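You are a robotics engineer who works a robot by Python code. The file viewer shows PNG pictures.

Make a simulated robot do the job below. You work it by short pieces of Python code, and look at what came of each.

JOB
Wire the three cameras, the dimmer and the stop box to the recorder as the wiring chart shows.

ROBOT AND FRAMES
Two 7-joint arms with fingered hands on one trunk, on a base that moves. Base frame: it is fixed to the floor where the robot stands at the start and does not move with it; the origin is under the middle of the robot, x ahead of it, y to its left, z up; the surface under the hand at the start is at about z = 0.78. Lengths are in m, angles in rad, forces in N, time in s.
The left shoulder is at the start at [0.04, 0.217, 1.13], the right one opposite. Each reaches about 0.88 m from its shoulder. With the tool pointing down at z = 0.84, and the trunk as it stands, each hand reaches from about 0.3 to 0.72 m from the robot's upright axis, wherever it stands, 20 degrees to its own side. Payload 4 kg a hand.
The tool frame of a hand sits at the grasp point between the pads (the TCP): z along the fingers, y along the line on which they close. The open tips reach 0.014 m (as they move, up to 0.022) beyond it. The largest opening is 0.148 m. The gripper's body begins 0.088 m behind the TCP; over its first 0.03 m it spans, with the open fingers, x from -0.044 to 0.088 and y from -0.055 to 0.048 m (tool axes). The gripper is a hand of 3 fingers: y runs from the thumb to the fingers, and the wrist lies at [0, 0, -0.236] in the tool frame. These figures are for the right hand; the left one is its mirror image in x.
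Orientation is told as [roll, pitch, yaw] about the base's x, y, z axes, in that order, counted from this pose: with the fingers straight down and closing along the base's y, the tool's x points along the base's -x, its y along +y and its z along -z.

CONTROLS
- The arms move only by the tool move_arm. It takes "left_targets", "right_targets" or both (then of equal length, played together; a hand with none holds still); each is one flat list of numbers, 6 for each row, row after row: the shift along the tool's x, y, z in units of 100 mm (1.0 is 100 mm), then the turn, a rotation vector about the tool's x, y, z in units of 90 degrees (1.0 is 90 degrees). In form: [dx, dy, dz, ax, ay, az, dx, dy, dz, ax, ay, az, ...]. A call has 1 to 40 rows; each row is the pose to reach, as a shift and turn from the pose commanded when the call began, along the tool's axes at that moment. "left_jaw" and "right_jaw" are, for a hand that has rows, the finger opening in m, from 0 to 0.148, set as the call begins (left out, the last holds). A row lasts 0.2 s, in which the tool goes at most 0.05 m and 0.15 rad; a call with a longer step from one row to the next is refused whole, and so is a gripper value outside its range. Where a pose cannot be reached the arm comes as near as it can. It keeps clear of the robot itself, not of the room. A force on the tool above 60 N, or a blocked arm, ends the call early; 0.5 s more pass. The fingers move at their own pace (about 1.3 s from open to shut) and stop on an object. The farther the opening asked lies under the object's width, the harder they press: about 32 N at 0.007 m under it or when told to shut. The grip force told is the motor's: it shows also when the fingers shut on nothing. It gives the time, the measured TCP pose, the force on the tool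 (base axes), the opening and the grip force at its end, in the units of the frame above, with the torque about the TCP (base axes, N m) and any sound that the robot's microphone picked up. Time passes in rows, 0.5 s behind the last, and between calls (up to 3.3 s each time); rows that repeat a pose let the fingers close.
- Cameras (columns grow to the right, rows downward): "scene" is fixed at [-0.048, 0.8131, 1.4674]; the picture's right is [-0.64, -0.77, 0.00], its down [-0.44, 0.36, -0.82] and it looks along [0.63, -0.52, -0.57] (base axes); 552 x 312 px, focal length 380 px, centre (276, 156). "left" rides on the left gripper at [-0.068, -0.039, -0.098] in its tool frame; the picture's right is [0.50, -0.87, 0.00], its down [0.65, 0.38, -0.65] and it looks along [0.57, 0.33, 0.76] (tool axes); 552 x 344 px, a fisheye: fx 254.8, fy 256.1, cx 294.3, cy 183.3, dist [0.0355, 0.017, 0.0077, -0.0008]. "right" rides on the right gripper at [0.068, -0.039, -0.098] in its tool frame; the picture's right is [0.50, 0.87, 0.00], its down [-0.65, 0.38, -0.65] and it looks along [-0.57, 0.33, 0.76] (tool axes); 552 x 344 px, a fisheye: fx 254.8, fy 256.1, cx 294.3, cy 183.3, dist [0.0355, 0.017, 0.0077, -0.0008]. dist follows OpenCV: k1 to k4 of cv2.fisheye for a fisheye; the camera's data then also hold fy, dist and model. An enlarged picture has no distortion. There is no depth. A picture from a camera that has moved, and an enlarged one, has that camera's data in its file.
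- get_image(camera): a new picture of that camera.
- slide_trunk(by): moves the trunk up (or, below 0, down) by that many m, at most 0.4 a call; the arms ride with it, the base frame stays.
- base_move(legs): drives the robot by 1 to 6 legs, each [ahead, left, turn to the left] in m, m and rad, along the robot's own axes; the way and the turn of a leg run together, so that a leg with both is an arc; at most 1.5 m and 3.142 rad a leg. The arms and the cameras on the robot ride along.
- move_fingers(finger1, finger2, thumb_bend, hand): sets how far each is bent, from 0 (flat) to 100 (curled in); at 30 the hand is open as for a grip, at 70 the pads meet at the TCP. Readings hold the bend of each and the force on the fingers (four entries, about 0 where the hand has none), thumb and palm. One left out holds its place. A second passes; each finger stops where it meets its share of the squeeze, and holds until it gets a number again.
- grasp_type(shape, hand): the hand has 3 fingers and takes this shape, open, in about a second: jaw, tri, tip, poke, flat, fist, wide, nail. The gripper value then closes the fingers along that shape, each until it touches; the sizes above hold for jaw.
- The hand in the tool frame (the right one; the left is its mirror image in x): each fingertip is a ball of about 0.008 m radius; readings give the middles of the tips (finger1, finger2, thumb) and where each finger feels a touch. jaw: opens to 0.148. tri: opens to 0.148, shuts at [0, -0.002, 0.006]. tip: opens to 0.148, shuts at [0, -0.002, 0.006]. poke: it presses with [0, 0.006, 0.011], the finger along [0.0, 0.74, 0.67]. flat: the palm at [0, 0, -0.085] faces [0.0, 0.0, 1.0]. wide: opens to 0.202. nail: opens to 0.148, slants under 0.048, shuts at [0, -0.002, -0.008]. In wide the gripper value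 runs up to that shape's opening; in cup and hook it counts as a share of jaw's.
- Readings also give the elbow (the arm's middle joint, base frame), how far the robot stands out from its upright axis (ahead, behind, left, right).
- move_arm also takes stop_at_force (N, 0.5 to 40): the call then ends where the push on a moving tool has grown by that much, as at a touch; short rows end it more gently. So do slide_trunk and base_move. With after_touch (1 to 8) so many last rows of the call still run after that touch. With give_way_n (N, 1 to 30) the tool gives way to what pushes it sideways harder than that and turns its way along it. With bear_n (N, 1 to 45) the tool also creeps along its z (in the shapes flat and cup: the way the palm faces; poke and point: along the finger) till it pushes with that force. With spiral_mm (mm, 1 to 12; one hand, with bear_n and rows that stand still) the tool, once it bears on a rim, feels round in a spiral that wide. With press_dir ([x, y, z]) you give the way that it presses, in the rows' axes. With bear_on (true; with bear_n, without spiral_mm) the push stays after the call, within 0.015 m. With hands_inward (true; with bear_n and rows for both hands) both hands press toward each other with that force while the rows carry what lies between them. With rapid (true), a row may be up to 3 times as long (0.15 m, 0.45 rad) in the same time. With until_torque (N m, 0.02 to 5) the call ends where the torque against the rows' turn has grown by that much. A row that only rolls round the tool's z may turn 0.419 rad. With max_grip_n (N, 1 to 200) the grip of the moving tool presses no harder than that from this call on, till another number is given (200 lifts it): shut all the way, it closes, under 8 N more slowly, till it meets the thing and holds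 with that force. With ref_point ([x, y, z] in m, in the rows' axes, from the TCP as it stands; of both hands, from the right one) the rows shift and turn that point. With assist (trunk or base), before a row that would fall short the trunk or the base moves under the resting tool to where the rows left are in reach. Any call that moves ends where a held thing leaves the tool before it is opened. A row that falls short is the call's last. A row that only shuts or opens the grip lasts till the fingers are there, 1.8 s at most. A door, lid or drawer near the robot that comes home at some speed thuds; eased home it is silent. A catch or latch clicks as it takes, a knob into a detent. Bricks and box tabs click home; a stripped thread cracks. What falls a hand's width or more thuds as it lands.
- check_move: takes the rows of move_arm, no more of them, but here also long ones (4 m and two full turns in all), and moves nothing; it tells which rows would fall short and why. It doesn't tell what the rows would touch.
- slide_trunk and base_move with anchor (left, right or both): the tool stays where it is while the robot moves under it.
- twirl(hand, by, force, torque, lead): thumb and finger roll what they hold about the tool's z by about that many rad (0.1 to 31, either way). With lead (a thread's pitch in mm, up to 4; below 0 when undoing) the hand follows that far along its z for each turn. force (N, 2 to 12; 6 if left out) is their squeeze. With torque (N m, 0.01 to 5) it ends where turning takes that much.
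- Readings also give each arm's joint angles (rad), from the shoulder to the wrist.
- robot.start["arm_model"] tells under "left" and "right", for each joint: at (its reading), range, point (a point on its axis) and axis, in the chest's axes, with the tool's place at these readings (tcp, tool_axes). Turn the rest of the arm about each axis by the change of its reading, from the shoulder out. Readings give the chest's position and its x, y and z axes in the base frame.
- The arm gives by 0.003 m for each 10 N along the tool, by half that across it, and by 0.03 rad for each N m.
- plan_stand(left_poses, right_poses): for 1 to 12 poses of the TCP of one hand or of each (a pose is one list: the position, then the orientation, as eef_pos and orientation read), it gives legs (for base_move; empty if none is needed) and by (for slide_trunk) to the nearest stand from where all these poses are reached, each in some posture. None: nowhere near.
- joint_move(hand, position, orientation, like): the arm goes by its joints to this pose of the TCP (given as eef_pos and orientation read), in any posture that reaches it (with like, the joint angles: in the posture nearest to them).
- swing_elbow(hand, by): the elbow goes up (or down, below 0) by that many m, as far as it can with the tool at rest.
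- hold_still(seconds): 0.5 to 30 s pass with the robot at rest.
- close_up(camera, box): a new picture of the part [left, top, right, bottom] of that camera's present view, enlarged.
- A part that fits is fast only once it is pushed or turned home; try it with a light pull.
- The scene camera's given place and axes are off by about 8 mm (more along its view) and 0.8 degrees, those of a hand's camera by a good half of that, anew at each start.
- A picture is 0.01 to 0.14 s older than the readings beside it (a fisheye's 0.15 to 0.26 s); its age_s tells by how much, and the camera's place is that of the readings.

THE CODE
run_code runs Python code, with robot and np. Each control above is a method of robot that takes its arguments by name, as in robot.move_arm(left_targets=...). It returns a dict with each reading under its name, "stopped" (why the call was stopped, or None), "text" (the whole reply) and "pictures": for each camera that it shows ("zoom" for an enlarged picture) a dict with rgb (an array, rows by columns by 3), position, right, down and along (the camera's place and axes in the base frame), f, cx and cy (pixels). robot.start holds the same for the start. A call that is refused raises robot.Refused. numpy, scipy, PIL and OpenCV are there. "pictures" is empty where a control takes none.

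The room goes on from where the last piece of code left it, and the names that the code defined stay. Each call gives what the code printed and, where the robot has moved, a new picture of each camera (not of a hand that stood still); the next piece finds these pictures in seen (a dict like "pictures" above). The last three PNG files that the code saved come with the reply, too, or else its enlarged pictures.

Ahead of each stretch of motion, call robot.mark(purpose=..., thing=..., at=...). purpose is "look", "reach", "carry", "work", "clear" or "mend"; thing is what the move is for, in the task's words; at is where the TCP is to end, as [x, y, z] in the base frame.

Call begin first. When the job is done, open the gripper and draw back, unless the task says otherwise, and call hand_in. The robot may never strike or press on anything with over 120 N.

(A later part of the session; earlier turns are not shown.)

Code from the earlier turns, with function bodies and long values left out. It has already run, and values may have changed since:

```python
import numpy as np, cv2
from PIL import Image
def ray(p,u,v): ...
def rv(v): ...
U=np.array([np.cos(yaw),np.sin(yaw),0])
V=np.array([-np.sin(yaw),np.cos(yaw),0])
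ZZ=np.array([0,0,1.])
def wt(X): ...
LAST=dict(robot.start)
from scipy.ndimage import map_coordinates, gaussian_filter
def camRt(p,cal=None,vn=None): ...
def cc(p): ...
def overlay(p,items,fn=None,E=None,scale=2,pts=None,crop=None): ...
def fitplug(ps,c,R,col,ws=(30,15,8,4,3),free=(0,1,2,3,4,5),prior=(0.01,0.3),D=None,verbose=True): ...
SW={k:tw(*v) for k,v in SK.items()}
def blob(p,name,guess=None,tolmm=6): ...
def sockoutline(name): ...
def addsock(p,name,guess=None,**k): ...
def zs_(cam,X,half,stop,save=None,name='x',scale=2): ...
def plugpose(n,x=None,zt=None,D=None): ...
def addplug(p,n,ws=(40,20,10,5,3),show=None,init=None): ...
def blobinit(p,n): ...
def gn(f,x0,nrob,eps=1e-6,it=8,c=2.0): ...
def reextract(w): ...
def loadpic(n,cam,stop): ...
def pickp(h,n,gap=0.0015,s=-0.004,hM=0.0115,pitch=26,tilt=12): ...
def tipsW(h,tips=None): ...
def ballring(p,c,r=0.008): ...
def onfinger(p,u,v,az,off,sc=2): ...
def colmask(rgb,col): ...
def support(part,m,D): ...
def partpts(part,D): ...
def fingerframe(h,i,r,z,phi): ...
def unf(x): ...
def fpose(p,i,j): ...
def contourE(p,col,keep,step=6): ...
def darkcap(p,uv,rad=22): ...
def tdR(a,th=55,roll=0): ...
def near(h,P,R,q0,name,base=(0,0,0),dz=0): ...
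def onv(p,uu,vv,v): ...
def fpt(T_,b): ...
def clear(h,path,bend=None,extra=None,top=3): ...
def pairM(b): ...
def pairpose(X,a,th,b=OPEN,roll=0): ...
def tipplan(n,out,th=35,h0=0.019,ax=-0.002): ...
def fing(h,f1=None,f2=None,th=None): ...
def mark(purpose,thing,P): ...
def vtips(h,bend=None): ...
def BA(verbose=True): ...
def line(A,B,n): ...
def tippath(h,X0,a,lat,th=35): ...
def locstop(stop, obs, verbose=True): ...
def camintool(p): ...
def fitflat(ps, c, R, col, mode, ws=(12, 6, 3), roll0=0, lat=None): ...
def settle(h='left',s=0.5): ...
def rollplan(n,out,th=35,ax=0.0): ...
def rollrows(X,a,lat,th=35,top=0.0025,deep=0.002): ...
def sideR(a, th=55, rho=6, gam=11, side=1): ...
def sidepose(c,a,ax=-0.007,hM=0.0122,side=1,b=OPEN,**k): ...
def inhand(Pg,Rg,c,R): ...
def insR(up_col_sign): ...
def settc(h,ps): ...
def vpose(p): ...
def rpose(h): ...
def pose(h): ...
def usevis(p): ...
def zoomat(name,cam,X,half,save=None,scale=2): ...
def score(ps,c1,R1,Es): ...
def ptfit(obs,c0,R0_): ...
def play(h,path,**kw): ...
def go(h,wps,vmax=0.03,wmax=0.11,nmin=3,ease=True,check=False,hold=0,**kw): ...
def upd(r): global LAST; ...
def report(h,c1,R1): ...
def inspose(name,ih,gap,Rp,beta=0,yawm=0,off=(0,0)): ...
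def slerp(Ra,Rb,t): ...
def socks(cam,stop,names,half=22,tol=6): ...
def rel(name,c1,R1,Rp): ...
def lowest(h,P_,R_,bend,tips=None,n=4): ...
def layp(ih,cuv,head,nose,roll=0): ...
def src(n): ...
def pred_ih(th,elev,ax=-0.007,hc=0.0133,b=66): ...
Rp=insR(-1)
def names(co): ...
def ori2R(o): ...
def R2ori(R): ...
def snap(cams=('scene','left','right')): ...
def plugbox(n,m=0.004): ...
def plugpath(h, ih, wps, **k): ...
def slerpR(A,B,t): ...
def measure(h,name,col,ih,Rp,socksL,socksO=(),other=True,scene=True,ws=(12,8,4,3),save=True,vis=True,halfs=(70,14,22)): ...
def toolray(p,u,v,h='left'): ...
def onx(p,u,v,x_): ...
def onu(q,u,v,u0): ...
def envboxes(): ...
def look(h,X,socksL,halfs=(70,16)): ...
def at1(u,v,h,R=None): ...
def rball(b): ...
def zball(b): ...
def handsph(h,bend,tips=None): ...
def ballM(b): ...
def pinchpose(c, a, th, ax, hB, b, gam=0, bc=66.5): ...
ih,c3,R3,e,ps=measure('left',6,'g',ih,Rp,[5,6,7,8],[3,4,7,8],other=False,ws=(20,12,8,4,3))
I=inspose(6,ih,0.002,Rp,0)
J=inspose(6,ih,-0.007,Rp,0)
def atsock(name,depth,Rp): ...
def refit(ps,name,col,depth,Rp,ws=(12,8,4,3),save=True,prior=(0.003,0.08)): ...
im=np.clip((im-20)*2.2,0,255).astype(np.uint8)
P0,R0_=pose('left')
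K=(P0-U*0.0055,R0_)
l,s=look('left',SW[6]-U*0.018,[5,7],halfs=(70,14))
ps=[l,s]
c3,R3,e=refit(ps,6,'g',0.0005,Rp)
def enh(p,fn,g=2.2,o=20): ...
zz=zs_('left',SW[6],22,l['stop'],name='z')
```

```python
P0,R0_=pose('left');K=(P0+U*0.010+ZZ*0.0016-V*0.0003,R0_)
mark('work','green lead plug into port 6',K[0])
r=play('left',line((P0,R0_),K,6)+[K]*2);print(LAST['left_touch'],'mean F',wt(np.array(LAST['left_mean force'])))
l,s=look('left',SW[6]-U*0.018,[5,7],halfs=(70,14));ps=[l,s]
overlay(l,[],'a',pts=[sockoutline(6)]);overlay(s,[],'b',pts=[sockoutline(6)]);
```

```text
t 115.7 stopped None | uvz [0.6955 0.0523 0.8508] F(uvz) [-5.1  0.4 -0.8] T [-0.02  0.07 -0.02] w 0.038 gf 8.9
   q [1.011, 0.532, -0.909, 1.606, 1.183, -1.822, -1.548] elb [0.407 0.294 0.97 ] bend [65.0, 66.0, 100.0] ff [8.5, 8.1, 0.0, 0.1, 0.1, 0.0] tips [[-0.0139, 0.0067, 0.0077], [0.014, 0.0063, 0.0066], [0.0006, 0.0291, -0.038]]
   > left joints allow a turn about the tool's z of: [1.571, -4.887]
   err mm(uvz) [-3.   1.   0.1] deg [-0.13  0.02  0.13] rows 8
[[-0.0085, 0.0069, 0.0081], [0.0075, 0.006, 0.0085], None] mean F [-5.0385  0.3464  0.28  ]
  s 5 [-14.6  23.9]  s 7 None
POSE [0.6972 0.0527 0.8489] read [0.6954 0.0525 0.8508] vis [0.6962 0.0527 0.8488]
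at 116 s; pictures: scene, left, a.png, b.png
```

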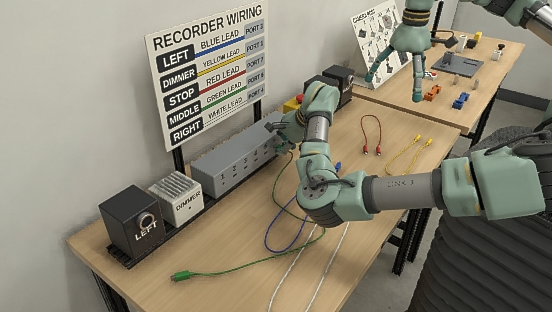

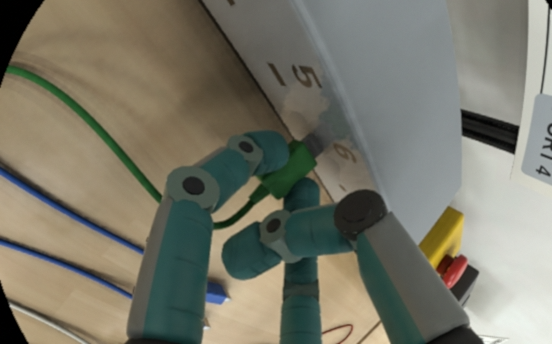

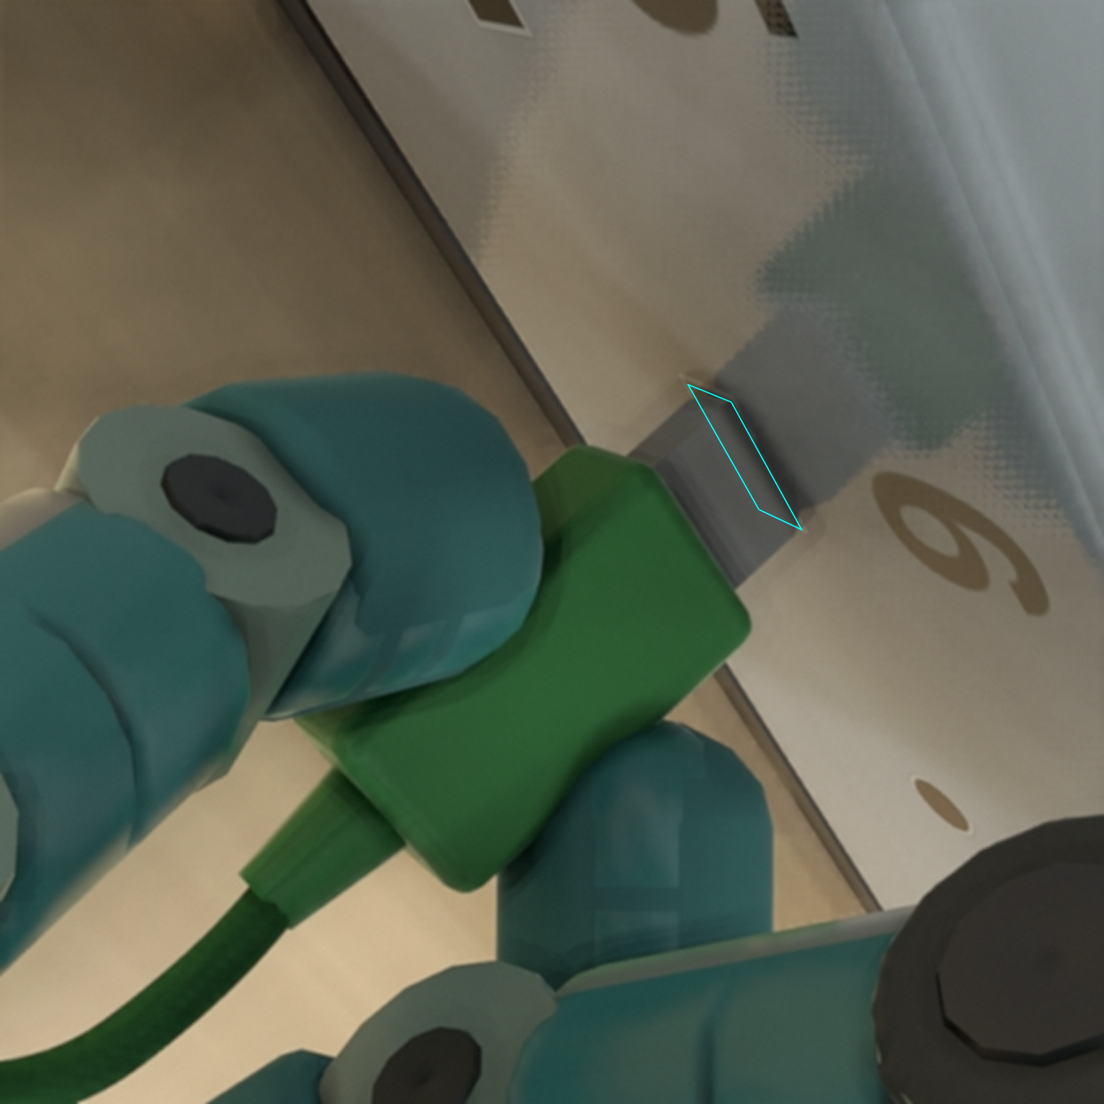

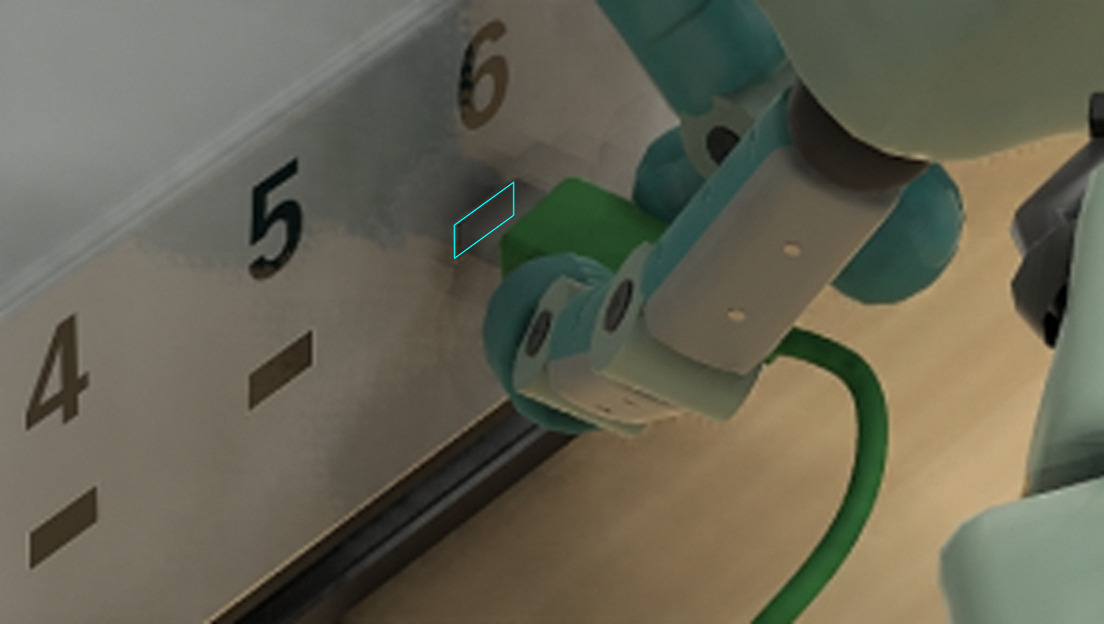

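```python
snap()
zz=zs_('left',SW[6]-U*0.002,16,l['stop'],name='z');overlay(enh(zz,'c',2.3,25),[],'a');
zs=zs_('scene',SW[6]-U*0.003,5,'S',name='zs');overlay(enh(zs,'c',2.4,25),[],'b');
zr=zs_('right',SW[6]-U*0.003,25,'R',name='zr');overlay(zr,[],'c');
print(zz['rgb'].shape,zs['rgb'].shape,zz['f'],zs['f']);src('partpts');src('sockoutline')
```

```text
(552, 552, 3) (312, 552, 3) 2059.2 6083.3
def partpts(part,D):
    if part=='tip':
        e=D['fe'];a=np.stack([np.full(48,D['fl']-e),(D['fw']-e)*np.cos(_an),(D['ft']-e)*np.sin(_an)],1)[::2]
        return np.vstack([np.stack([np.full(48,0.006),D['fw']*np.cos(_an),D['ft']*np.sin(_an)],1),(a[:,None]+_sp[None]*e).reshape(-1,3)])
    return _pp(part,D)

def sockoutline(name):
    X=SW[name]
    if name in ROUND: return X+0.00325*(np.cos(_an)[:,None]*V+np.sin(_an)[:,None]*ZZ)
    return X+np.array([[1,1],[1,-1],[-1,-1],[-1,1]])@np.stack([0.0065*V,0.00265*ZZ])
at 116 s; pictures: a.png, b.png, c.png
```

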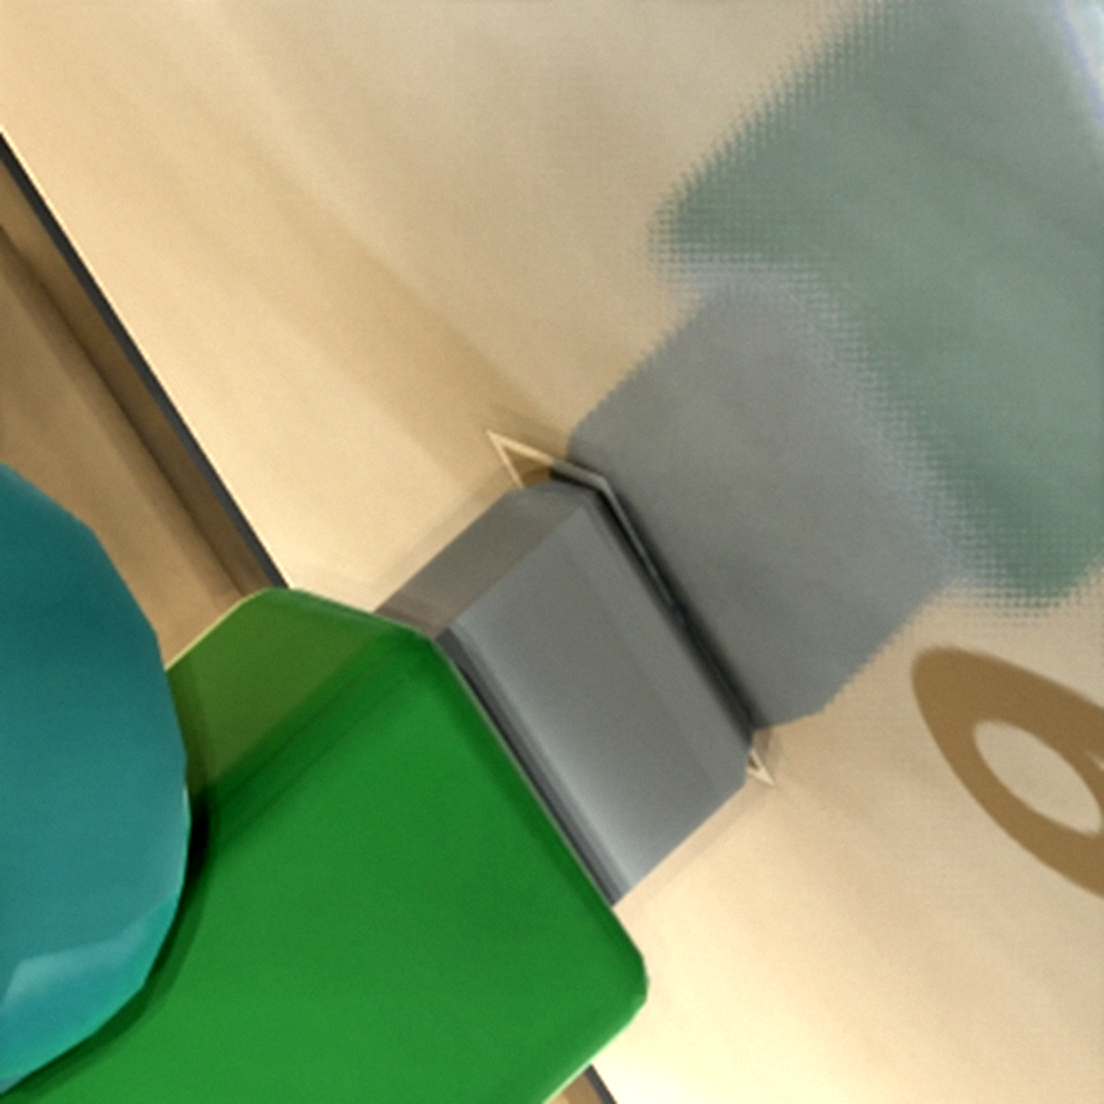

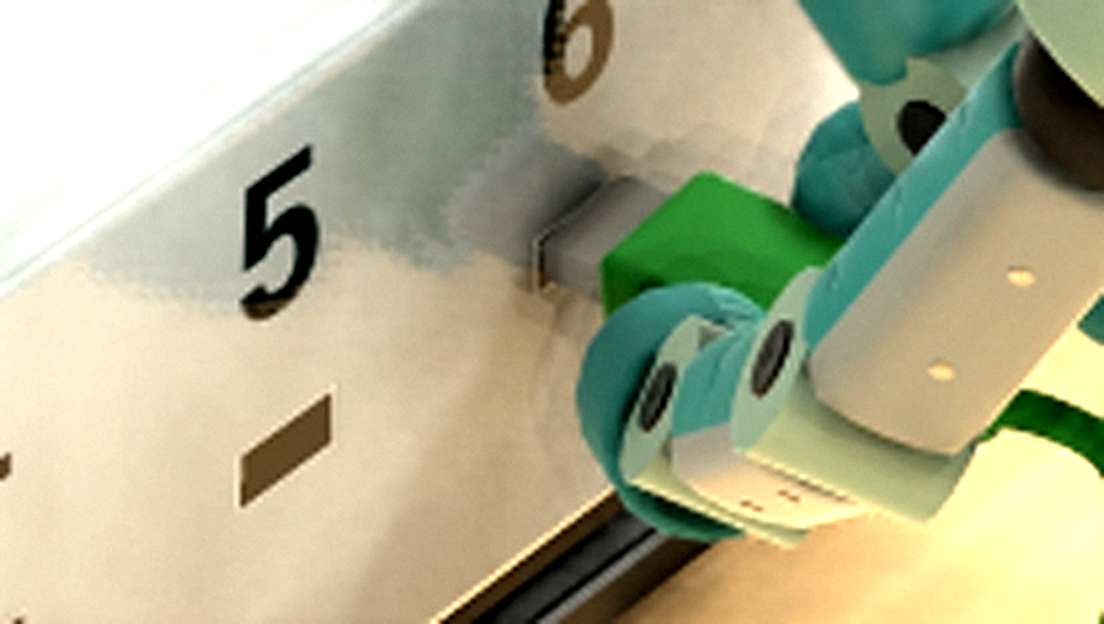

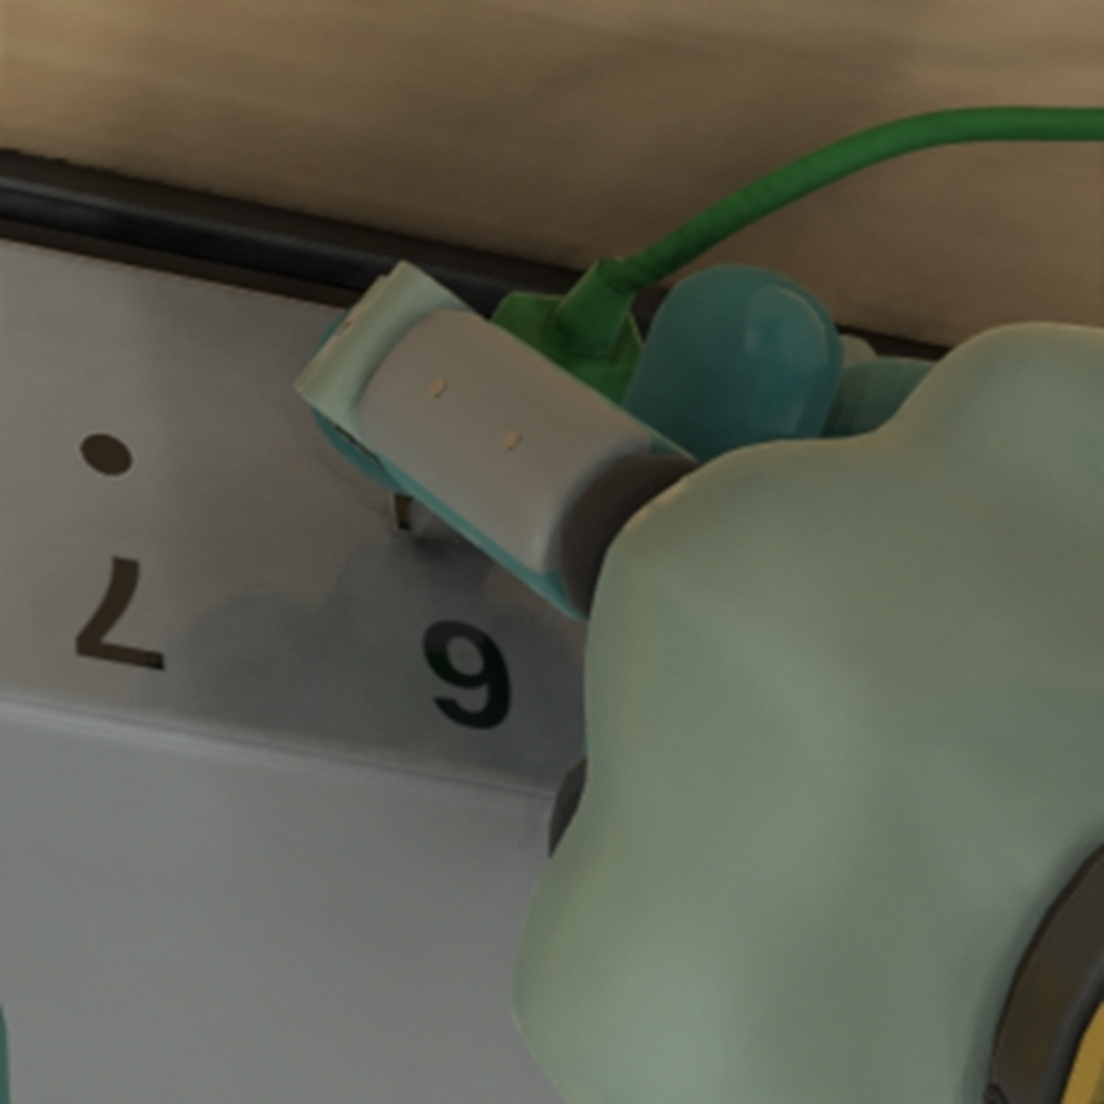

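```python
def onface(p,uv,name,du=0,sc=2):
    o,d=ray(cc(p),(uv[0]+0.5)/sc-0.5,(uv[1]+0.5)/sc-0.5);X=o+d*((SW[name]@U+du)-o@U)/(d@U);return (wt(X-SW[name])*1000).round(2)
for nm,uv in dict(BL=(488,432),TL=(607,480),TR=(771,783),tipTL=(588,492),tipTR=(752,735),tipBL=(552,480)).items(): print(nm,onface(zz,uv,6))
for du in(-0.001,-0.0015,-0.002):
    print(du,[onface(zz,uv,6,du) for uv in[(562,522),(747,775),(512,490)]])
print([onface(zz,uv,6,-0.0094) for uv in[(443,637),(612,905),(375,612)]])
print('cam rel',wt(camRt(zz)[0]-SW[6])*1000)
im=enh(zz,'',2.3,25)['rgb'][190:420,220:420];Image.fromarray(im).resize((1000,1150),Image.BICUBIC).save('a.png')
```

```text
BL [-0.    7.36 -3.1 ]
TL [-0.    7.35  3.52]
TR [-0.   -6.71  3.34]
tipTL [-0.    6.24  1.73]
tipTR [-0.   -4.15  3.87]
tipBL [-0.    6.09 -0.38]
-0.001 [array([-1.  ,  5.57,  1.01]), array([-1.  , -4.99,  4.2 ]), array([-1.  ,  6.22, -1.34])]
-0.0015 [array([-1.5 ,  6.43,  2.21]), array([-1.5 , -4.01,  5.36]), array([-1.5 ,  7.07, -0.12])]
-0.002 [array([-2.  ,  7.28,  3.4 ]), array([-2.  , -3.04,  6.52]), array([-2.  ,  7.91,  1.1 ])]
[array([-9.4 , 11.03,  8.75]), array([-9.4 , -0.68,  9.31]), array([-9.4 , 10.59,  4.7 ])]
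cam rel [-45.2267  81.0227 106.7206]
at 116 s; pictures: a.png
```

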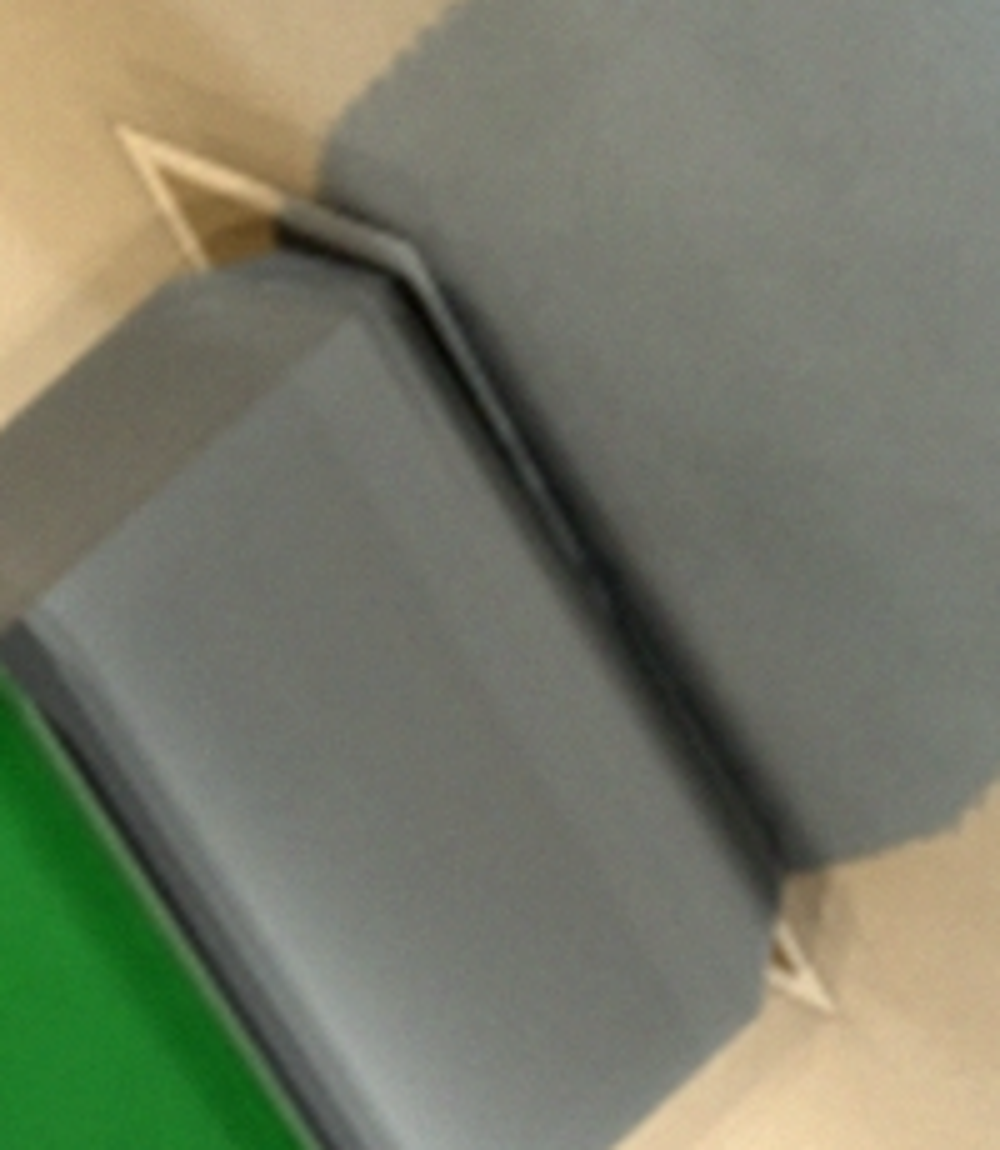

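```python
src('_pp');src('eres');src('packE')
def linepts(p,A,B,w=5,n=8,pol=0):
    # refine an image line (1x px) by the strongest gradient across it
    G=cv2.GaussianBlur(p['rgb'].astype(np.float32).mean(2),(0,0),0.7);A,B=np.array(A,float),np.array(B,float);t=(B-A)/np.linalg.norm(B-A);nn=np.array([-t[1],t[0]]);out=[]
    for k in np.linspace(0.1,0.9,n):
        x_=A+(B-A)*k;ss=np.arange(-w,w+.01,0.25);pr=0
        for j in(-2,-1,0,1,2):
            pp=x_+t*j+ss[:,None]*nn;pr=pr+map_coordinates(G,[pp[:,1],pp[:,0]],order=3,mode='nearest')
        g=np.gradient(pr);g=np.abs(g) if pol==0 else g*pol;i=int(np.argmax(g));out.append(x_+ss[i]*nn)
    return np.array(out)
LN={'TL':linepts(zz,(455/2,628/2),(558/2,527/2),4),'BL':linepts(zz,(385/2,603/2),(508/2,494/2),4),'TR':linepts(zz,(618/2,898/2),(743/2,778/2),4)}
def vzang(p,pts):
    # plane through camera containing the line: return normal in uvz
    o,C=camRt(p);D=np.stack([(pts[:,0]-p['cx'])/p['f'],(pts[:,1]-p['cy'])/p['f'],np.ones(len(pts))],1)@C.T
    n_=np.linalg.svd(D)[2][-1];return wt(n_),D.mean(0)
o=camRt(zz)[0]
for k,pts in LN.items():
    n_,d=vzang(zz,pts);d=wt(d);print(k,pts.round(1)[[0,-1]].tolist(),'n',n_.round(3),'ang in vz %.3f'%np.degrees(np.arctan2(-d[1],-d[2])))
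```

```text
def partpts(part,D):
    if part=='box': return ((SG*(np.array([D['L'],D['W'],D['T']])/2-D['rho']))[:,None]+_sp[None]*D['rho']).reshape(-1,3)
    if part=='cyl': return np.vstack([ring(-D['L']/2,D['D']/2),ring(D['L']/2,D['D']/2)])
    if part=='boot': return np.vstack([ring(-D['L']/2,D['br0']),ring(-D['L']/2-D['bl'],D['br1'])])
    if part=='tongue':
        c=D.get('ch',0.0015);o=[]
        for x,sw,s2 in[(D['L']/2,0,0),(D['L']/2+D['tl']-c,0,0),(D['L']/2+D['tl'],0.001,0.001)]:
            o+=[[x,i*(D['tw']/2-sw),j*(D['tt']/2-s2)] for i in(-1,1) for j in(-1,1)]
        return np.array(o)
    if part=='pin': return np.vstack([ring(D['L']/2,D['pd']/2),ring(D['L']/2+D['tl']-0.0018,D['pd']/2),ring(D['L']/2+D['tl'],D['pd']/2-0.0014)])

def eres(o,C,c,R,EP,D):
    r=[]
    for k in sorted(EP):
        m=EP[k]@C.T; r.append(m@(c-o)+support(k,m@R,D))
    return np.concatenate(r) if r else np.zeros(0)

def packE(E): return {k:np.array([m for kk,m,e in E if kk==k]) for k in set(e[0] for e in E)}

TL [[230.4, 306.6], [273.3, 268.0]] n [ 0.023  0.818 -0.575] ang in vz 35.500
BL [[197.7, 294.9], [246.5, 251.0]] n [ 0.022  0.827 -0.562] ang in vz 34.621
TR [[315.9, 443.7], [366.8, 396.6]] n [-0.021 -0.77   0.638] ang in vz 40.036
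at 116 s; pictures: none, as the robot has not moved
```

```python
def about(Pose,X,w): Rr=rv(w);return X+Rr@(Pose[0]-X),Rr@Pose[1]
P0,R0_=pose('left')
print('tool x z-comp',R0_[2,0])
K=about((P0-U*0.003-ZZ*0.0010,R0_),SW[6],U*np.radians(7));print('after',K[1][2,0],wt(K[0]-P0)*1000)
r=play('left',line((P0,R0_),K,4)+[K]*2);print(LAST['left_touch'],'mean F',wt(np.array(LAST['left_mean force'])))
l,s=look('left',SW[6]-U*0.018,[5,7],halfs=(70,14));ps=[l,s]
zz=zs_('left',SW[6]-U*0.002,16,l['stop'],name='z');overlay(enh(zz,'c',2.3,25),[],'a');
zs=zs_('scene',SW[6]-U*0.003,5,'S',name='zs');overlay(enh(zs,'c',2.4,25),[],'b');
```

```text
tool x z-comp 0.09606953218820148
after -0.025948908235357577 [-3.     -1.6874 -0.9497]
t 117.6 stopped None | uvz [0.693  0.0497 0.8494] F(uvz) [-0.2  0.6  0. ] T [-0.03  0.02 -0.01] w 0.0382 gf 7.5
   q [1.047, 0.483, -0.965, 1.578, 1.19, -1.953, -1.499] elb [0.415 0.275 0.978] bend [66.0, 66.0, 100.0] ff [7.7, 7.6, 0.0, 0.0, 0.0, 0.1] tips [[-0.0139, 0.0058, 0.008], [0.014, 0.0036, 0.0068], [0.0003, 0.0279, -0.0374]]
   > left joints allow a turn about the tool's z of: [1.571, -4.712]
   err mm(uvz) [ 0.6 -1.  -0.5] deg [-0.11 -0.25 -0.18] rows 6
[[-0.0082, 0.0048, 0.0082], [0.0082, 0.004, 0.0075], None] mean F [-0.5018 -0.0338 -0.49  ]
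  s 5 [ 6.1 27.2]  s 7 None
POSE [0.6942 0.0511 0.848 ] read [0.693  0.0498 0.8494] vis [0.695  0.0502 0.8475]
at 118 s; pictures: scene, left, a.png, b.png
```

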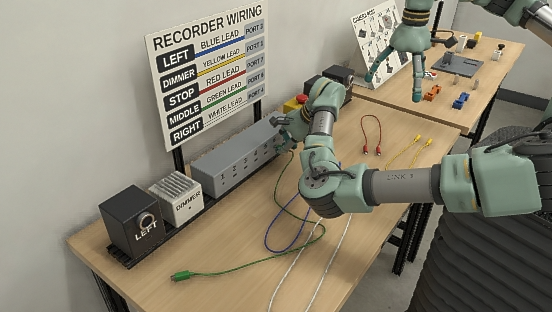

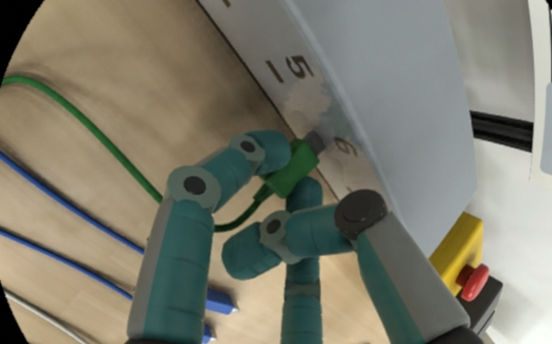

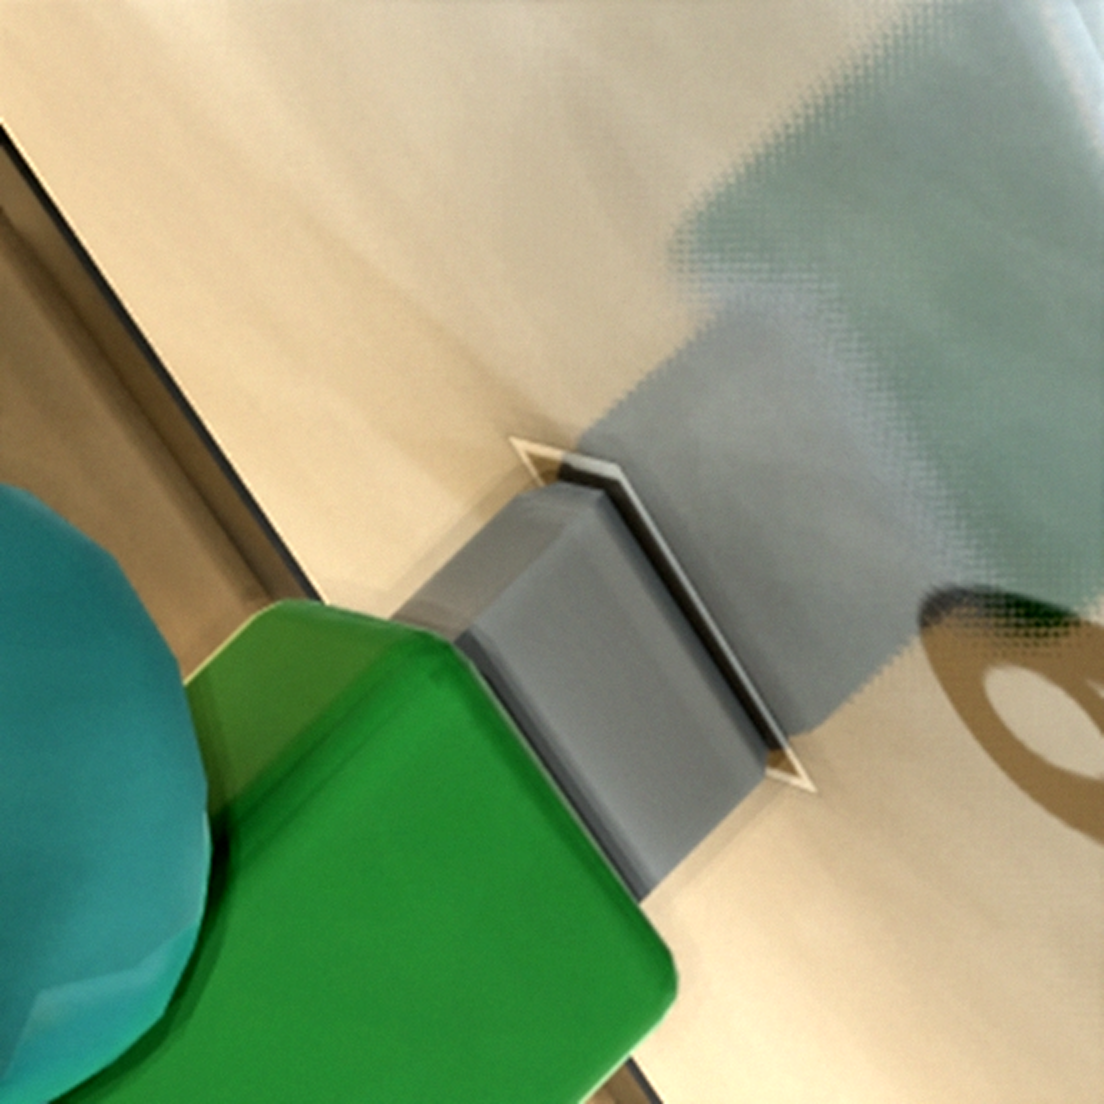

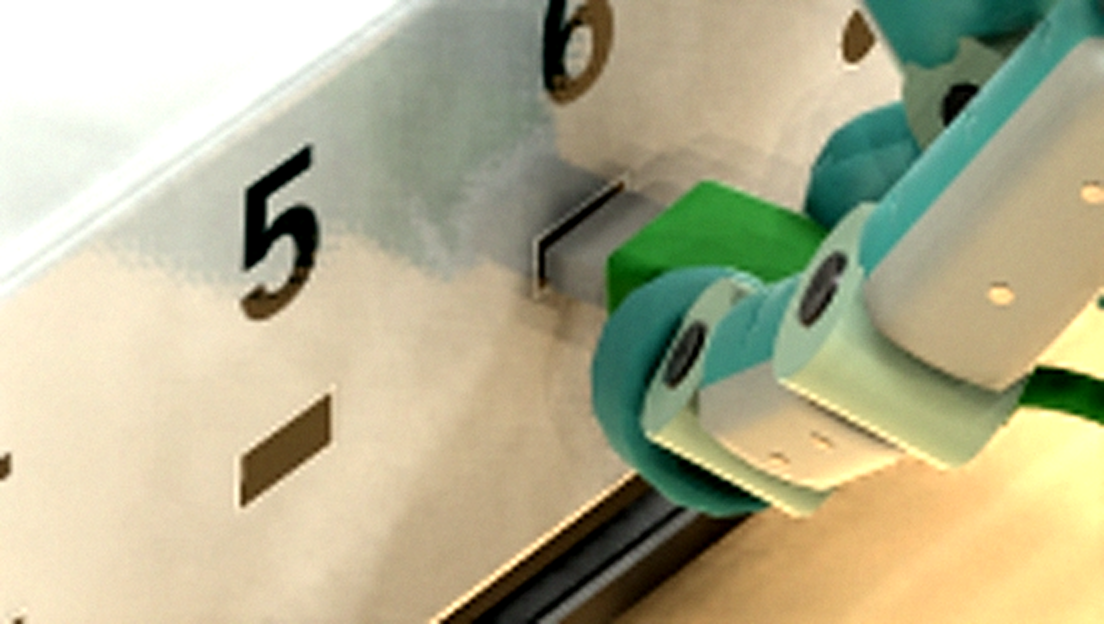

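```python
F_={nm:onface(zz,uv,6) for nm,uv in dict(BL=(510,437),TL=(620,466),TR=(815,792),tipTL=(602,493),tipTR=(768,768),tipBL=(557,482)).items()}
ce=np.array([0,(F_['TL'][1]+F_['TR'][1])/2,(F_['BL'][2]+F_['TL'][2])/2])
for k,v in F_.items(): print(k,(v-ce).round(2))
LN={'TL':linepts(zz,(470/2,630/2),(562/2,535/2),4),'BL':linepts(zz,(400/2,612/2),(518/2,498/2),4),'TR':linepts(zz,(648/2,895/2),(762/2,778/2),4)}
for k,pts in LN.items():
    n_,d=vzang(zz,pts);d=wt(d);print(k,pts.round(1)[[0,-1]].tolist(),'n',n_.round(3),'ang in vz %.3f'%np.degrees(np.arctan2(-d[1],-d[2])))
print('cam rel',wt(camRt(zz)[0]-SW[6])*1000)
c3,R3,e=refit(ps,6,'g',0.001,Rp)
```

```text
BL [-0.    7.14 -3.34]
TL [-0.    7.08  3.34]
TR [ 0.   -7.08  3.14]
tipTL [0.   5.52 0.9 ]
tipTR [ 0.   -6.64  0.73]
tipBL [ 0.    5.48 -1.9 ]
TL [[237.8, 308.5], [275.3, 271.2]] n [-0.034  0.877 -0.48 ] ang in vz 28.048
BL [[204.3, 298.7], [251.4, 252.9]] n [ 0.023 -0.886  0.463] ang in vz 27.191
TR [[329.3, 441.3], [375.5, 395.0]] n [-0.024  0.838 -0.545] ang in vz 32.621
cam rel [-46.3677  66.1932 114.6336]
  fit n [143, 27] med px 0.84 sd(mm,deg) [0.04 0.11 0.16 1.28 0.64 0.36]
tip - socket (u,v,z) mm [ 2.13 -0.7  -1.7 ]  roll/pitch/yaw deg [ 0.9 -0.6  1.9]
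at 118 s; pictures: a.png, b.png
```

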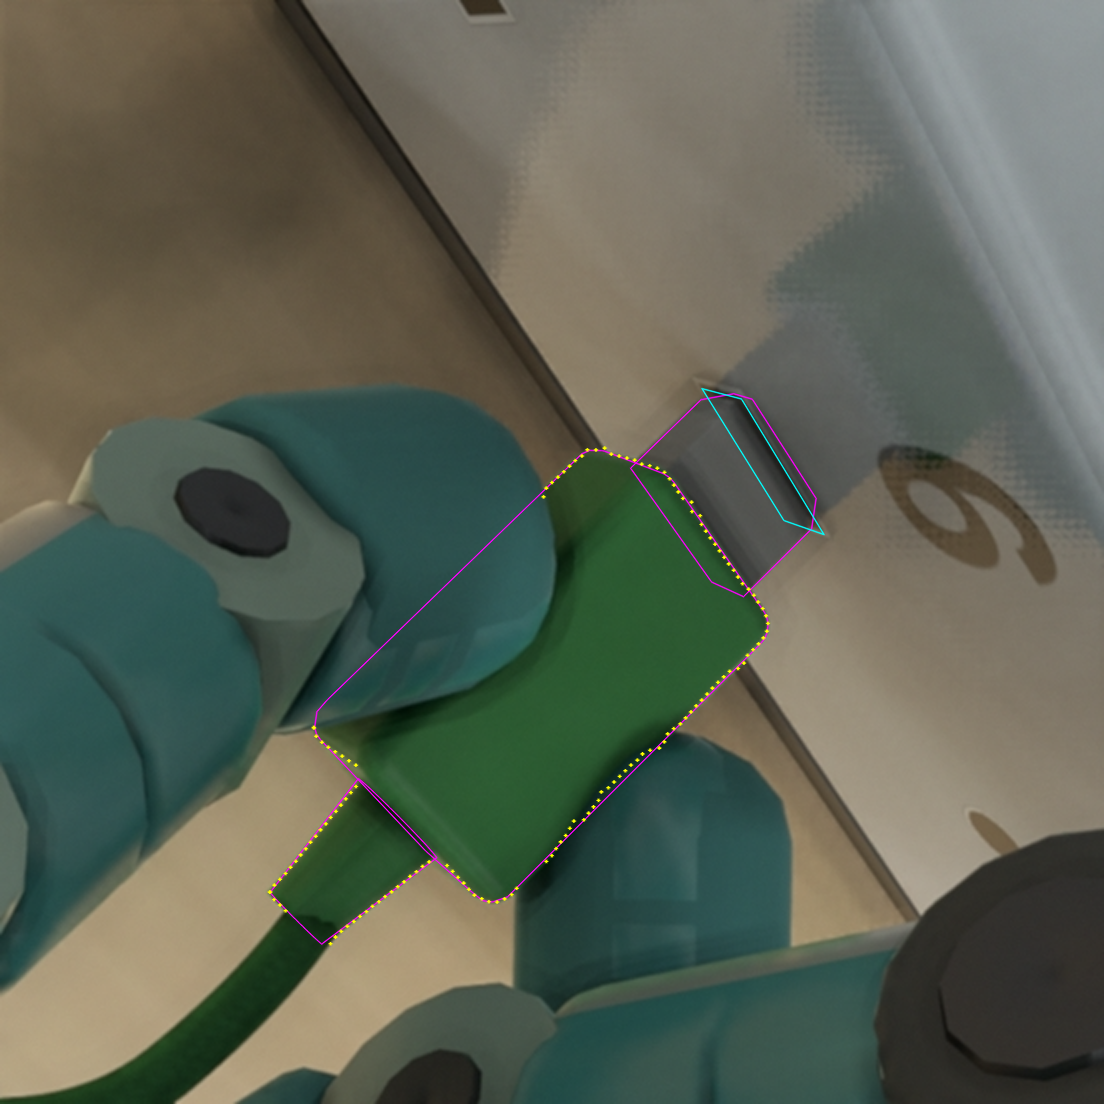

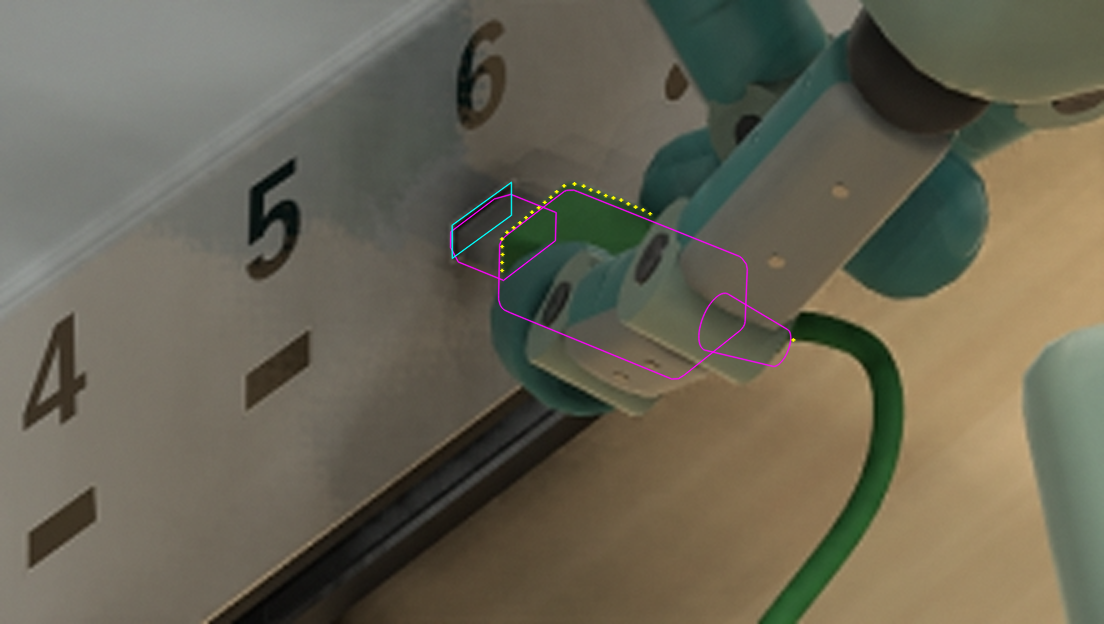

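```python
P0,R0_=pose('left')
K0=about((P0+U*0.0005+ZZ*0.0003,R0_),SW[6],ZZ*np.radians(-1.2));K=(K0[0]+U*0.0055+ZZ*0.0003,K0[1])
mark('work','green lead plug into port 6',K[0])
r=play('left',[K0]+line(K0,K,4)+[K]*2);print(LAST['left_touch'],'mean F',wt(np.array(LAST['left_mean force'])))
l,s=look('left',SW[6]-U*0.018,[5,7],halfs=(70,14));ps=[l,s]
zz=zs_('left',SW[6]-U*0.002,16,l['stop'],name='z');overlay(enh(zz,'c',2.3,25),[],'a');
zs=zs_('scene',SW[6]-U*0.003,5,'S',name='zs');overlay(enh(zs,'c',2.4,25),[],'b');
```

```text
t 119.1 stopped None | uvz [0.6972 0.0495 0.8514] F(uvz) [-6.1  0.8 -0.3] T [0.04 0.04 0.01] w 0.0379 gf 9.3
   q [1.054, 0.483, -0.963, 1.559, 1.192, -1.925, -1.546] elb [0.416 0.275 0.978] bend [65.0, 66.0, 100.0] ff [9.3, 8.8, 0.0, 0.0, 0.0, 0.1] tips [[-0.0139, 0.0058, 0.008], [0.0134, 0.0054, 0.0068], [0.0003, 0.0279, -0.0374]]
   > left joints allow a turn about the tool's z of: [1.571, -4.887]
   err mm(uvz) [-1.9 -0.9  1.4] deg [-0.23 -0.05  0.03] rows 7
[[-0.0091, 0.0063, 0.008], [0.0079, 0.0047, 0.0069], None] mean F [-5.2863  0.3834  0.63  ]
  s 5 [22.3  4.3]  s 7 None
POSE [0.7002 0.0516 0.8486] read [0.6972 0.0495 0.8514] vis [0.698  0.0497 0.8496]
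at 119 s; pictures: scene, left, a.png, b.png
```

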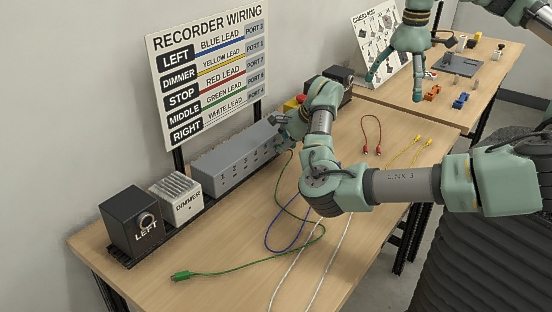

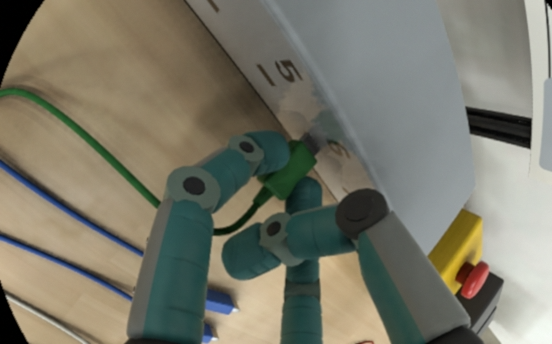

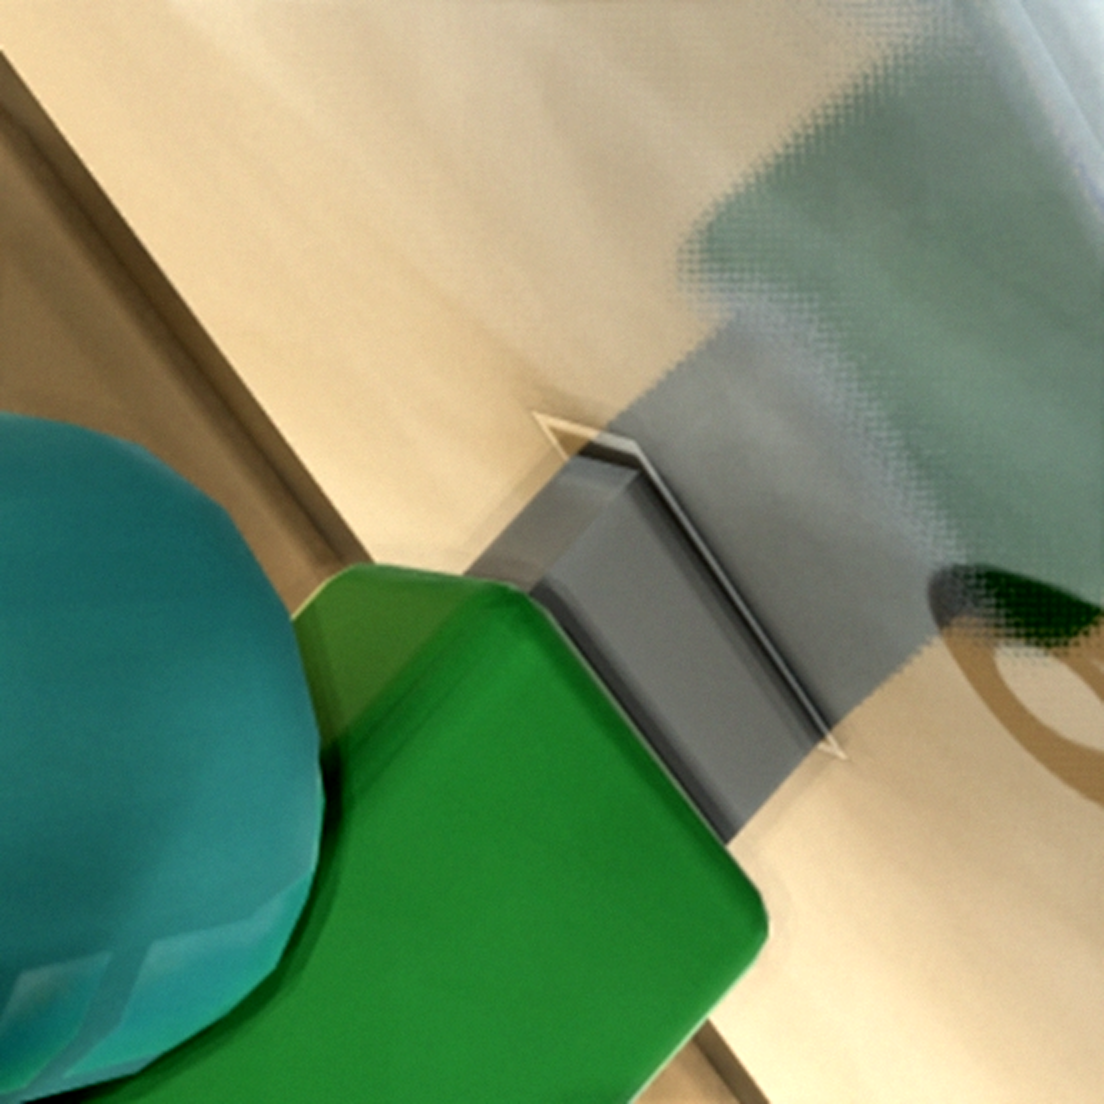

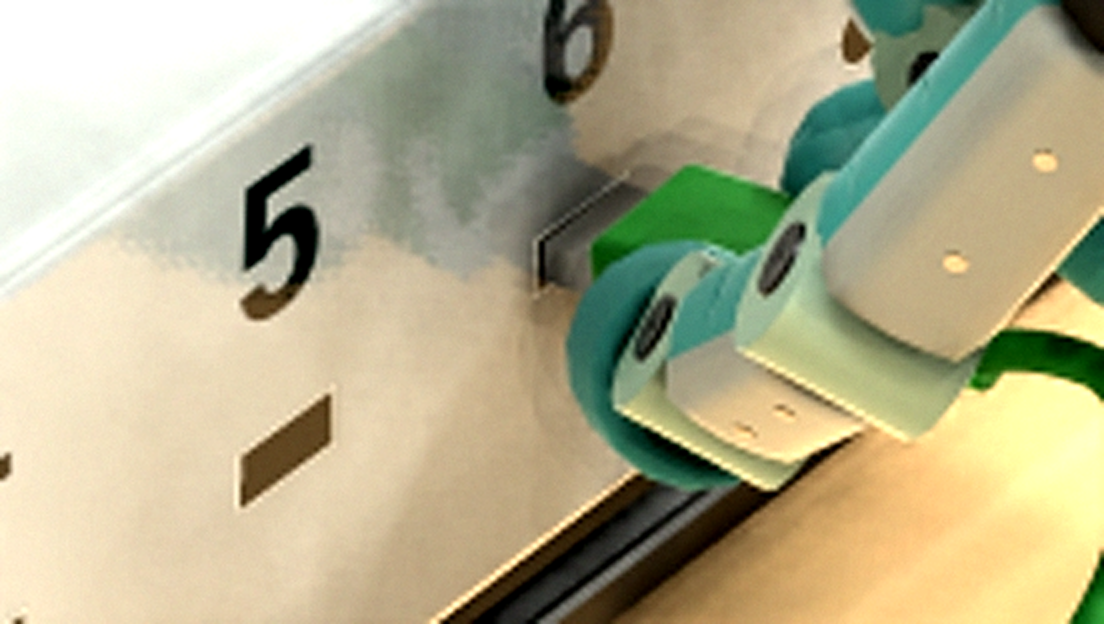

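```python
def tongue_section(zz,name,pts):
    F_={nm:onface(zz,uv,name) for nm,uv in pts.items()}
    ce=np.array([0,(F_['TL'][1]+F_['TR'][1])/2,(F_['BL'][2]+F_['TL'][2])/2]);print({k:(v-ce).round(2)[1:].tolist() for k,v in F_.items()})
tongue_section(zz,6,dict(BL=(532,412),TL=(637,441),TR=(846,757),tTL=(640,472),tTR=(818,745),tBL=(572,457)))
P0,R0_=pose('left');K=(P0+U*0.004+ZZ*0.0002,R0_)
r=play('left',line((P0,R0_),K,4)+[K]*2);print(LAST['left_touch'],'mean F',wt(np.array(LAST['left_mean force'])))
l,s=look('left',SW[6]-U*0.018,[5,7],halfs=(70,14));ps=[l,s]
zz=zs_('left',SW[6]-U*0.010,30,l['stop'],name='z');overlay(enh(zz,'c',2.3,25),[],'a');
zs=zs_('scene',SW[6]-U*0.003,5,'S',name='zs');overlay(enh(zs,'c',2.4,25),[],'b');
```

```text
{'BL': [7.0, -3.44], 'TL': [7.08, 3.44], 'TR': [-7.08, 3.3], 'tTL': [5.48, 2.06], 'tTR': [-7.0, 1.66], 'tBL': [5.17, -2.65]}
t 120.5 stopped None | uvz [0.7007 0.0504 0.8521] F(uvz) [-8.1  1.6  2.4] T [-0.    0.11  0.  ] w 0.0379 gf 9.0
   q [1.059, 0.48, -0.963, 1.541, 1.189, -1.915, -1.56] elb [0.416 0.274 0.979] bend [65.0, 66.0, 99.0] ff [9.8, 8.9, 0.0, 0.1, 0.0, 0.0] tips [[-0.0136, 0.0066, 0.0082], [0.0138, 0.0068, 0.0069], [0.0004, 0.0286, -0.0377]]
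   > left joints allow a turn about the tool's z of: [1.571, -4.887]
   err mm(uvz) [-0.5  0.9  0.5] deg [-0.23  0.17 -0.05] rows 6
[[-0.009, 0.007, 0.0084], [0.0077, 0.0067, 0.0075], None] mean F [-8.2856  0.5272  1.38  ]
  s 5 None  s 7 None
POSE [0.7042 0.0516 0.8488] read [0.7007 0.0504 0.8521] vis [0.7008 0.0488 0.8491]
at 120 s; pictures: scene, left, a.png, b.png
```

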